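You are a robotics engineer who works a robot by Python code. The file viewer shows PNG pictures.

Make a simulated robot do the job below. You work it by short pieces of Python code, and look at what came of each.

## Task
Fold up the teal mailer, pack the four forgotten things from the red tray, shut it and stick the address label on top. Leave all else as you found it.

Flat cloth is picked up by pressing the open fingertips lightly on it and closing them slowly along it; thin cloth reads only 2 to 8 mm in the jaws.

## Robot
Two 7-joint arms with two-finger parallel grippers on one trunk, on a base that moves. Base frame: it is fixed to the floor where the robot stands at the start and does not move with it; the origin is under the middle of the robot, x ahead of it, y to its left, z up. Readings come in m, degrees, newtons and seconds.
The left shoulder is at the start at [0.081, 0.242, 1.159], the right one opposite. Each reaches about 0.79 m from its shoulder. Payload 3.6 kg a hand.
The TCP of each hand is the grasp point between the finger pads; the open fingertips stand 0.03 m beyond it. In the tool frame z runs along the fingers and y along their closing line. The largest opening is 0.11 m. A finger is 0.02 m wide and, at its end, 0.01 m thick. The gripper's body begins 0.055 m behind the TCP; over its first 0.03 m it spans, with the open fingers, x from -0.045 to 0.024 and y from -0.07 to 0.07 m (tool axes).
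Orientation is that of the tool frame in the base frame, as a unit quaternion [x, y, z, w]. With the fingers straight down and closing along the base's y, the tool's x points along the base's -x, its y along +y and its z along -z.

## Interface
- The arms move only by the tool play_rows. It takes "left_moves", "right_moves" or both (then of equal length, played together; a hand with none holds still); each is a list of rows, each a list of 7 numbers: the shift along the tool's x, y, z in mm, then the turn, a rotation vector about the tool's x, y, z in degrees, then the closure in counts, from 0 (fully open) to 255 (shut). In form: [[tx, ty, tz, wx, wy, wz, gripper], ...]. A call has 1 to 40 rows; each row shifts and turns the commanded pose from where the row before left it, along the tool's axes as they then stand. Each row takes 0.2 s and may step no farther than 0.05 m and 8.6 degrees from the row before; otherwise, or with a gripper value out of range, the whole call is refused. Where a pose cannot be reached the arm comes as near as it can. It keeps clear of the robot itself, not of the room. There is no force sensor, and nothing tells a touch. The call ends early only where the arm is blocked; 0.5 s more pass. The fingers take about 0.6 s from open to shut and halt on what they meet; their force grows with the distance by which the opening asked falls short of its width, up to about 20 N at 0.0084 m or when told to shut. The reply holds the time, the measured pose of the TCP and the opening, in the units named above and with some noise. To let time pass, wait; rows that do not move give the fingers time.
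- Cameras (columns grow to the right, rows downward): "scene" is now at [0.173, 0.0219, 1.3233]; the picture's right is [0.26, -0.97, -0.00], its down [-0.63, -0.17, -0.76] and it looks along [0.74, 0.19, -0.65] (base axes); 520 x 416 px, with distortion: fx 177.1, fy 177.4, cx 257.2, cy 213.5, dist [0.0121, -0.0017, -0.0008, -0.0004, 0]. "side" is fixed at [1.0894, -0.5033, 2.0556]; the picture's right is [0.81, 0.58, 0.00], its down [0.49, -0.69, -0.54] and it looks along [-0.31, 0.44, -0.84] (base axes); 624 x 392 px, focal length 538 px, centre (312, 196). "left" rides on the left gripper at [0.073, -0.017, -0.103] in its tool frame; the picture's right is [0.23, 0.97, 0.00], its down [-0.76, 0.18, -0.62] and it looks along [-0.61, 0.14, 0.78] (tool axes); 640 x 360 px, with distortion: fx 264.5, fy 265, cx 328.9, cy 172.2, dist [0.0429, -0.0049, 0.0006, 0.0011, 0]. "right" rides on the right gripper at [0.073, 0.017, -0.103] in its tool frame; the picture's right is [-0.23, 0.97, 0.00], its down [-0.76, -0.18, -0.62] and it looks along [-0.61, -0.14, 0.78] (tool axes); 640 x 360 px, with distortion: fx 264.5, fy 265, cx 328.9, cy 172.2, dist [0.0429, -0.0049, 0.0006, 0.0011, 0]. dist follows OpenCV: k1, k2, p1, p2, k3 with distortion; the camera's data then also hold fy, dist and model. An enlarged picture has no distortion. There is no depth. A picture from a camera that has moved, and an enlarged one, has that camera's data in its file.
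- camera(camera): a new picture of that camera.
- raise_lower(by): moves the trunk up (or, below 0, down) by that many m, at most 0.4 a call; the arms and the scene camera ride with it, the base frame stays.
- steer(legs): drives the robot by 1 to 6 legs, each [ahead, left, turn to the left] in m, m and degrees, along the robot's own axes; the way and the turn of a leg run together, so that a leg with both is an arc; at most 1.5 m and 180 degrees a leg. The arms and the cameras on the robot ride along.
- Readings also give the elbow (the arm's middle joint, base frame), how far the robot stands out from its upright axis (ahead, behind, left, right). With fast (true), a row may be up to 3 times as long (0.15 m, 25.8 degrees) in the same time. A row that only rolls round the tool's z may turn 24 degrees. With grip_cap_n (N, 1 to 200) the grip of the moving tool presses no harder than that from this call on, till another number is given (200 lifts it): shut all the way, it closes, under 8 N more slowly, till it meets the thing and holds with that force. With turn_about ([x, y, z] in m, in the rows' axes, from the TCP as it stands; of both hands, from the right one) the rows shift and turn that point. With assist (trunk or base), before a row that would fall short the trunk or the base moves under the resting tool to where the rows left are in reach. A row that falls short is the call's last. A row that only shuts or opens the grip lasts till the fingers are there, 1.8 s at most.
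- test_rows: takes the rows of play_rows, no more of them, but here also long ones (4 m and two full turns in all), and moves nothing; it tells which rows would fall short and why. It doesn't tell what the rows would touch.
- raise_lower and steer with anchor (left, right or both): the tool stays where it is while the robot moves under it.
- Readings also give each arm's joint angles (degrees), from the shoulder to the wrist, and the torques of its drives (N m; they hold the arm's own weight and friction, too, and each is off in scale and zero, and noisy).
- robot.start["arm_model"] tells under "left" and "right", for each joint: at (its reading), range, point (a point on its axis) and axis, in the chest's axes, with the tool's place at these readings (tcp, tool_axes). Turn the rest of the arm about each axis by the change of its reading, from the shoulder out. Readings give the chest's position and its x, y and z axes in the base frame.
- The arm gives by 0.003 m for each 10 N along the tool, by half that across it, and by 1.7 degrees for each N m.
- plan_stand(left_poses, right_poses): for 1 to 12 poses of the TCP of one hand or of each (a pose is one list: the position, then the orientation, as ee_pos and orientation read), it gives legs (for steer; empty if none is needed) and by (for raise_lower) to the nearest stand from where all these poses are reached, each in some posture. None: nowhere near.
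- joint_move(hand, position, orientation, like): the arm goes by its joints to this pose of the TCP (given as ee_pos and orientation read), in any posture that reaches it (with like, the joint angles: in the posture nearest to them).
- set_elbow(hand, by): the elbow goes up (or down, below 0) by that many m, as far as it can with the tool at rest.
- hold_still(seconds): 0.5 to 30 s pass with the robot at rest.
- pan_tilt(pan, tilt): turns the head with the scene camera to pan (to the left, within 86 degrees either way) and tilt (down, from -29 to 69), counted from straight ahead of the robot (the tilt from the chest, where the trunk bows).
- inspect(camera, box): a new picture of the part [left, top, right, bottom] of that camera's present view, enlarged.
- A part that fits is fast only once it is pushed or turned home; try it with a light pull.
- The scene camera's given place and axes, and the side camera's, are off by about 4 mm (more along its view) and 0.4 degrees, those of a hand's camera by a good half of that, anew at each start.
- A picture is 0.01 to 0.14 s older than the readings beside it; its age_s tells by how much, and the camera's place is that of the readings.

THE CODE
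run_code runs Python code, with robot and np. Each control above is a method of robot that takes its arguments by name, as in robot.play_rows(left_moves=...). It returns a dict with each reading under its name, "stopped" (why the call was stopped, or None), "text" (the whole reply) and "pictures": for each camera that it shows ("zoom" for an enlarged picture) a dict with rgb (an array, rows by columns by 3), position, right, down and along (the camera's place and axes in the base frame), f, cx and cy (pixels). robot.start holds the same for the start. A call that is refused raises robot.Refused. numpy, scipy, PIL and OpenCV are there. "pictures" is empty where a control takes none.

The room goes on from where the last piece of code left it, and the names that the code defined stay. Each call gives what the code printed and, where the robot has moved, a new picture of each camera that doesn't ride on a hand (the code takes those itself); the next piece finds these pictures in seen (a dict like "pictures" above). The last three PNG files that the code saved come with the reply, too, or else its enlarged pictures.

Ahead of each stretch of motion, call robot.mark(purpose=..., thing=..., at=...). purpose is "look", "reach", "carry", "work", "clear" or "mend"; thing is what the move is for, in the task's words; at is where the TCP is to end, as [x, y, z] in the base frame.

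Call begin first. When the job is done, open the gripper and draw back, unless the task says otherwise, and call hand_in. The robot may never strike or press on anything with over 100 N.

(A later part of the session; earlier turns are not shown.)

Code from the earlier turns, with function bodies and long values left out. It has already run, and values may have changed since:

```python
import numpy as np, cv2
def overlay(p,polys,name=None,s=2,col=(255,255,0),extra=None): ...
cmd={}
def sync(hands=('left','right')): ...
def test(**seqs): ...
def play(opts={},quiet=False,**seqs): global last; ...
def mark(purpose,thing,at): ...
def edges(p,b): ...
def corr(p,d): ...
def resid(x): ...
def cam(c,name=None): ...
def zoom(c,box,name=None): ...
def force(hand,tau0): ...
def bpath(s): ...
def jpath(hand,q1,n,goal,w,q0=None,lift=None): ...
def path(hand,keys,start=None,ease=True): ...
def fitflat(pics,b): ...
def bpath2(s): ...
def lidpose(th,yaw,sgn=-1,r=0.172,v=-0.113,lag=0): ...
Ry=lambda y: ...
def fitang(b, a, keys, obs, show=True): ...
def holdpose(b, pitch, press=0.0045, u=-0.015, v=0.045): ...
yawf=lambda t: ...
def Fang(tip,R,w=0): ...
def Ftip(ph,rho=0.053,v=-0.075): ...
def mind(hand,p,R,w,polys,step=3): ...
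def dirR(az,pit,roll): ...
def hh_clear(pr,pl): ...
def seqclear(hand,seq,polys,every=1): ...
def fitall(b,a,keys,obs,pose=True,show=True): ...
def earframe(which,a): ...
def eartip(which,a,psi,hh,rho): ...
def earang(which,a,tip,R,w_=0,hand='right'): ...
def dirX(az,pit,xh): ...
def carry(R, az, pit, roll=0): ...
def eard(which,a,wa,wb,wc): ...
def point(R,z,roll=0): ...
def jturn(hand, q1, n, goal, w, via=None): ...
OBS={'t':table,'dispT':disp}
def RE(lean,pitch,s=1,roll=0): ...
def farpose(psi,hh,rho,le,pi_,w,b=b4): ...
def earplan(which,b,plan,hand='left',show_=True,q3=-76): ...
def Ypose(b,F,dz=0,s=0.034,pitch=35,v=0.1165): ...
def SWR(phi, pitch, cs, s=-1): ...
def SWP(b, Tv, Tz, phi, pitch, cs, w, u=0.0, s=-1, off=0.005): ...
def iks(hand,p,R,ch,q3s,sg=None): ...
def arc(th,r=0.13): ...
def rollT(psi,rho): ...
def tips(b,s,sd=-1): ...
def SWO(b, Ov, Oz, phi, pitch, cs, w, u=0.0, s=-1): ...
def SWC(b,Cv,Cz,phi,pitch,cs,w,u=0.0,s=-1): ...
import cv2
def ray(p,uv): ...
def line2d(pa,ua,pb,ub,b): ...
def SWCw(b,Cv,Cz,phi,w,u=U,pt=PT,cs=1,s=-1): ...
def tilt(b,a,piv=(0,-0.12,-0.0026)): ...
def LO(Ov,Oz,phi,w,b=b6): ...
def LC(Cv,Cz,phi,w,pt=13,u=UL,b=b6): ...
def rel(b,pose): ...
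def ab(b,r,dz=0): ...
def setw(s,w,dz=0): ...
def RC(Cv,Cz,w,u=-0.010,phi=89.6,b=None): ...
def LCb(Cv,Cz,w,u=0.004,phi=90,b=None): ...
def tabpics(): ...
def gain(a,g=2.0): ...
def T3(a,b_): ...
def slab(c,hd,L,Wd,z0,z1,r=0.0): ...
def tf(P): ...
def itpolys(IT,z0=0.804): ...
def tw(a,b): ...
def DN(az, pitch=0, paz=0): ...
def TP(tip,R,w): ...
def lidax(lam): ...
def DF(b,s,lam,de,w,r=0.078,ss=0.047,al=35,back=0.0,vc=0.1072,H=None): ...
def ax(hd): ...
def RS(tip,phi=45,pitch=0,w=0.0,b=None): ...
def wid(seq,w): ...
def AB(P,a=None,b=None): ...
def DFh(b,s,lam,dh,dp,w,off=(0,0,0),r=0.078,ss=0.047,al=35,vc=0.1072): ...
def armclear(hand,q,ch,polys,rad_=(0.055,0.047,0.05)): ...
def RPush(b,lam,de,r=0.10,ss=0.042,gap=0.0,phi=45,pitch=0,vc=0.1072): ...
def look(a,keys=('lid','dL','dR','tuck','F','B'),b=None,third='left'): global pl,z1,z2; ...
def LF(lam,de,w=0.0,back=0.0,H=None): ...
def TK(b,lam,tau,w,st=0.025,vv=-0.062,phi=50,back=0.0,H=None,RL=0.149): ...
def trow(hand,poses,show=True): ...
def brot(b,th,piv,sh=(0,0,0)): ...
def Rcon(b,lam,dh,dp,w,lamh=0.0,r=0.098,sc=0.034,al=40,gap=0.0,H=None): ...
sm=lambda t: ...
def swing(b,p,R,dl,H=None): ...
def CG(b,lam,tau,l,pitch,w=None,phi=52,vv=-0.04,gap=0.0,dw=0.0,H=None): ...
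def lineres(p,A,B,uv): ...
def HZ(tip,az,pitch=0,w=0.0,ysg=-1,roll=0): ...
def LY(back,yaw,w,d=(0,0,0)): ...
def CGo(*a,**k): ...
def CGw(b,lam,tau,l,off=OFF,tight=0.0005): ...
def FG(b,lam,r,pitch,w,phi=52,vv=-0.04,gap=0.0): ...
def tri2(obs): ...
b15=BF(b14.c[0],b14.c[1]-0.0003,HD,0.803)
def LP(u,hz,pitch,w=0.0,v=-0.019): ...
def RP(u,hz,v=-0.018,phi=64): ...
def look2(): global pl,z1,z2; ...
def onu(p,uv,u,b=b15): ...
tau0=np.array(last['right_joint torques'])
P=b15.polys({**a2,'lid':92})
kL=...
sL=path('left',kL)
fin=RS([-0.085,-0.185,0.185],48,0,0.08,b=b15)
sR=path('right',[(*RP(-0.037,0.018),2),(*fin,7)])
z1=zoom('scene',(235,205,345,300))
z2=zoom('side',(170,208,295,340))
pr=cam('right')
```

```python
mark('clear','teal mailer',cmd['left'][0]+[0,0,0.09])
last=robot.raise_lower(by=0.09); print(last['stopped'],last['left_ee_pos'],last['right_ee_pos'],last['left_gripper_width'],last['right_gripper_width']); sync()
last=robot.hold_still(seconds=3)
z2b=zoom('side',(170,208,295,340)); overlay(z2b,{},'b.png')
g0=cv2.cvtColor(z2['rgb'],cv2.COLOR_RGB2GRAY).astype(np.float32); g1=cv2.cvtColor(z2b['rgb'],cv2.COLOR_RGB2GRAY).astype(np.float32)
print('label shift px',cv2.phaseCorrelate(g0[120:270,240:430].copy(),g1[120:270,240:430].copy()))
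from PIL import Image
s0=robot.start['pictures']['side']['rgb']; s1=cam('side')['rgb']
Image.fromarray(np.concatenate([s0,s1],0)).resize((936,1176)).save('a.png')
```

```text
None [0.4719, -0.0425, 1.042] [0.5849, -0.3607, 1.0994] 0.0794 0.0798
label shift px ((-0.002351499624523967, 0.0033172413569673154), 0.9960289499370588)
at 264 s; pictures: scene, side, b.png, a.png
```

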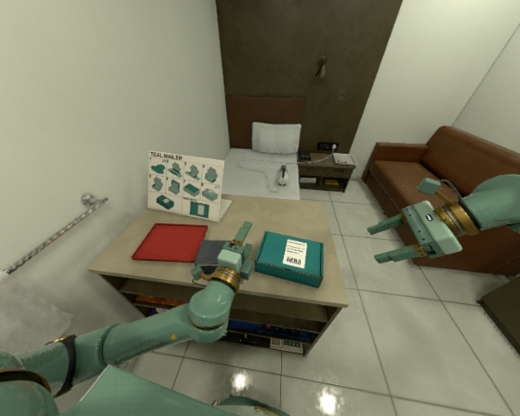

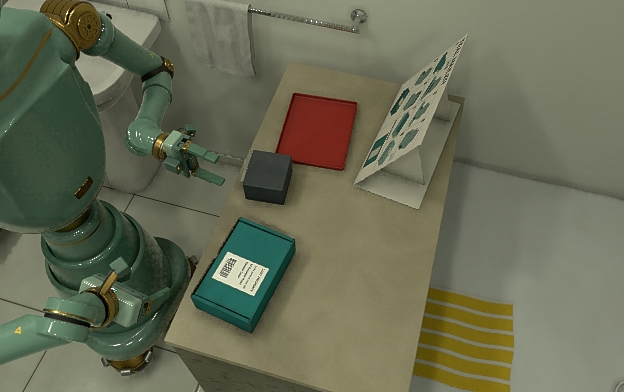

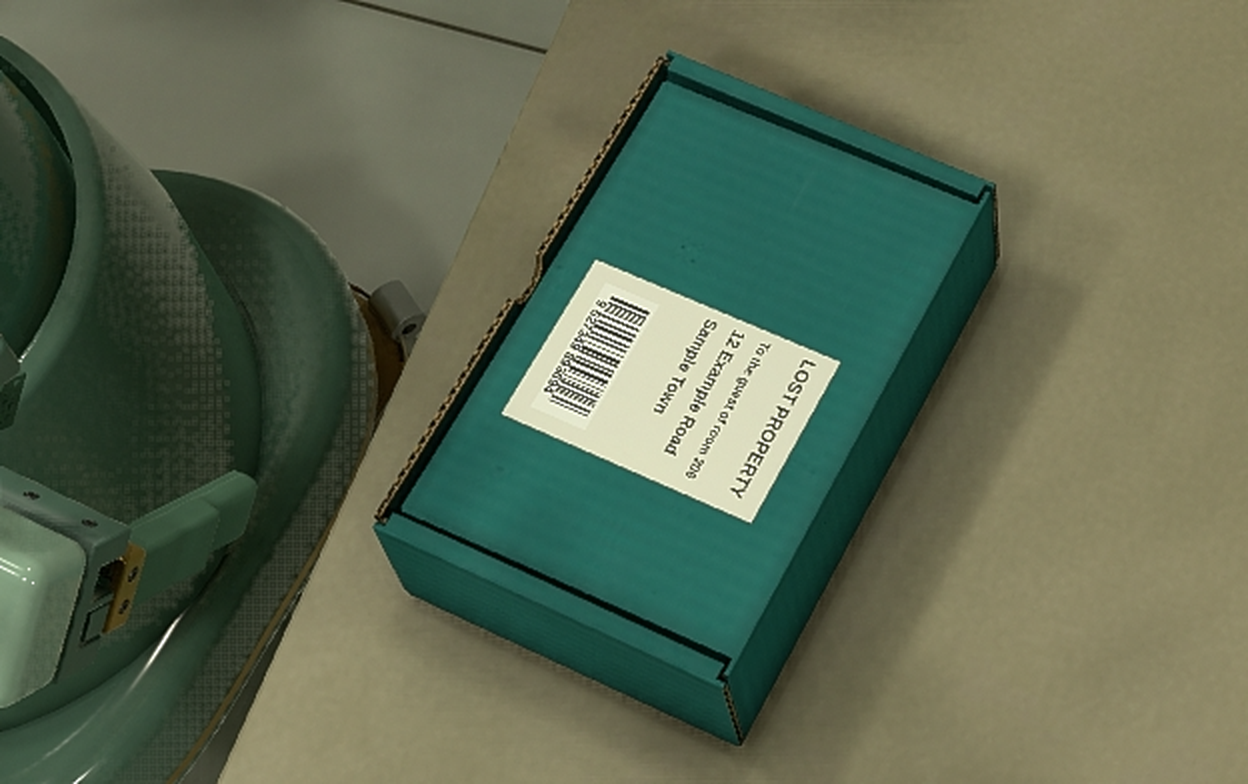

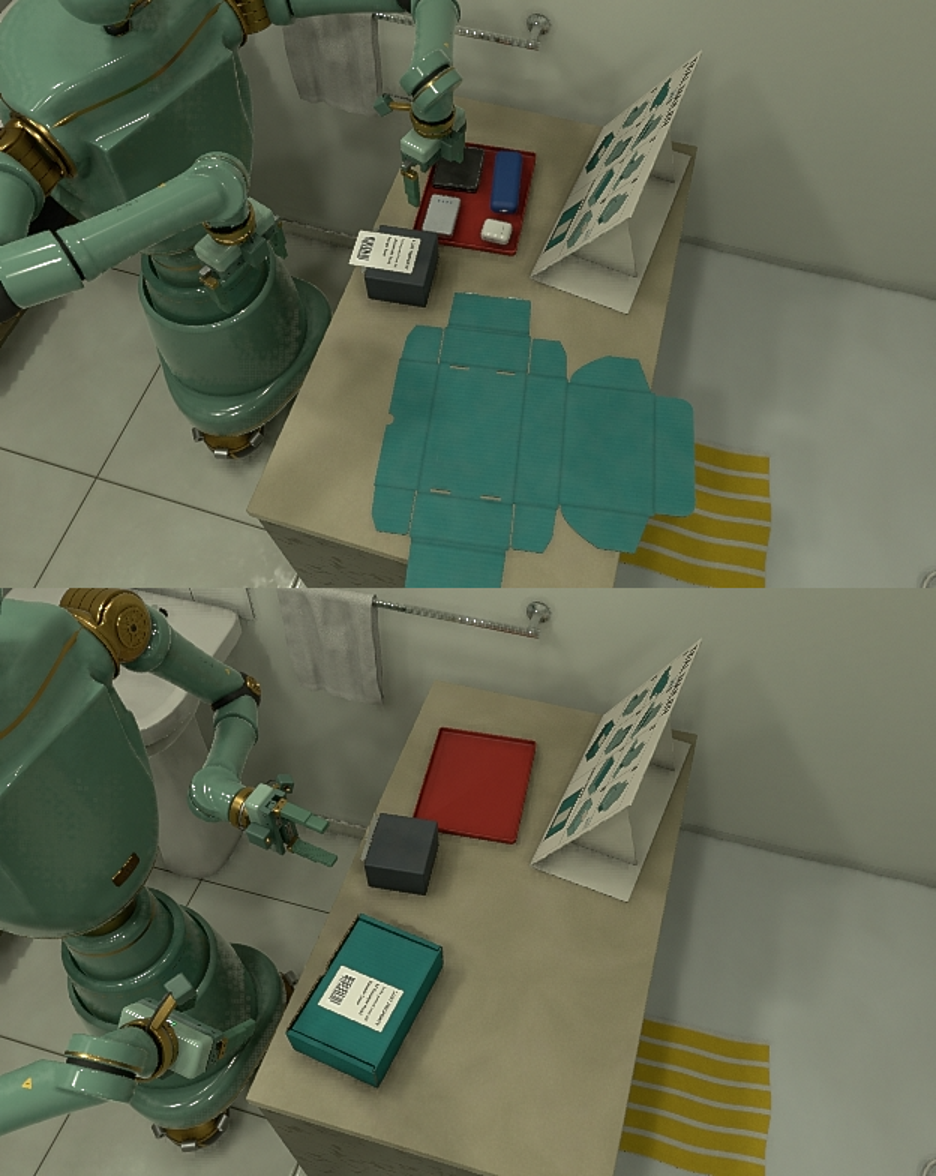

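Request:
hand_in()

```text
Handed in.
```

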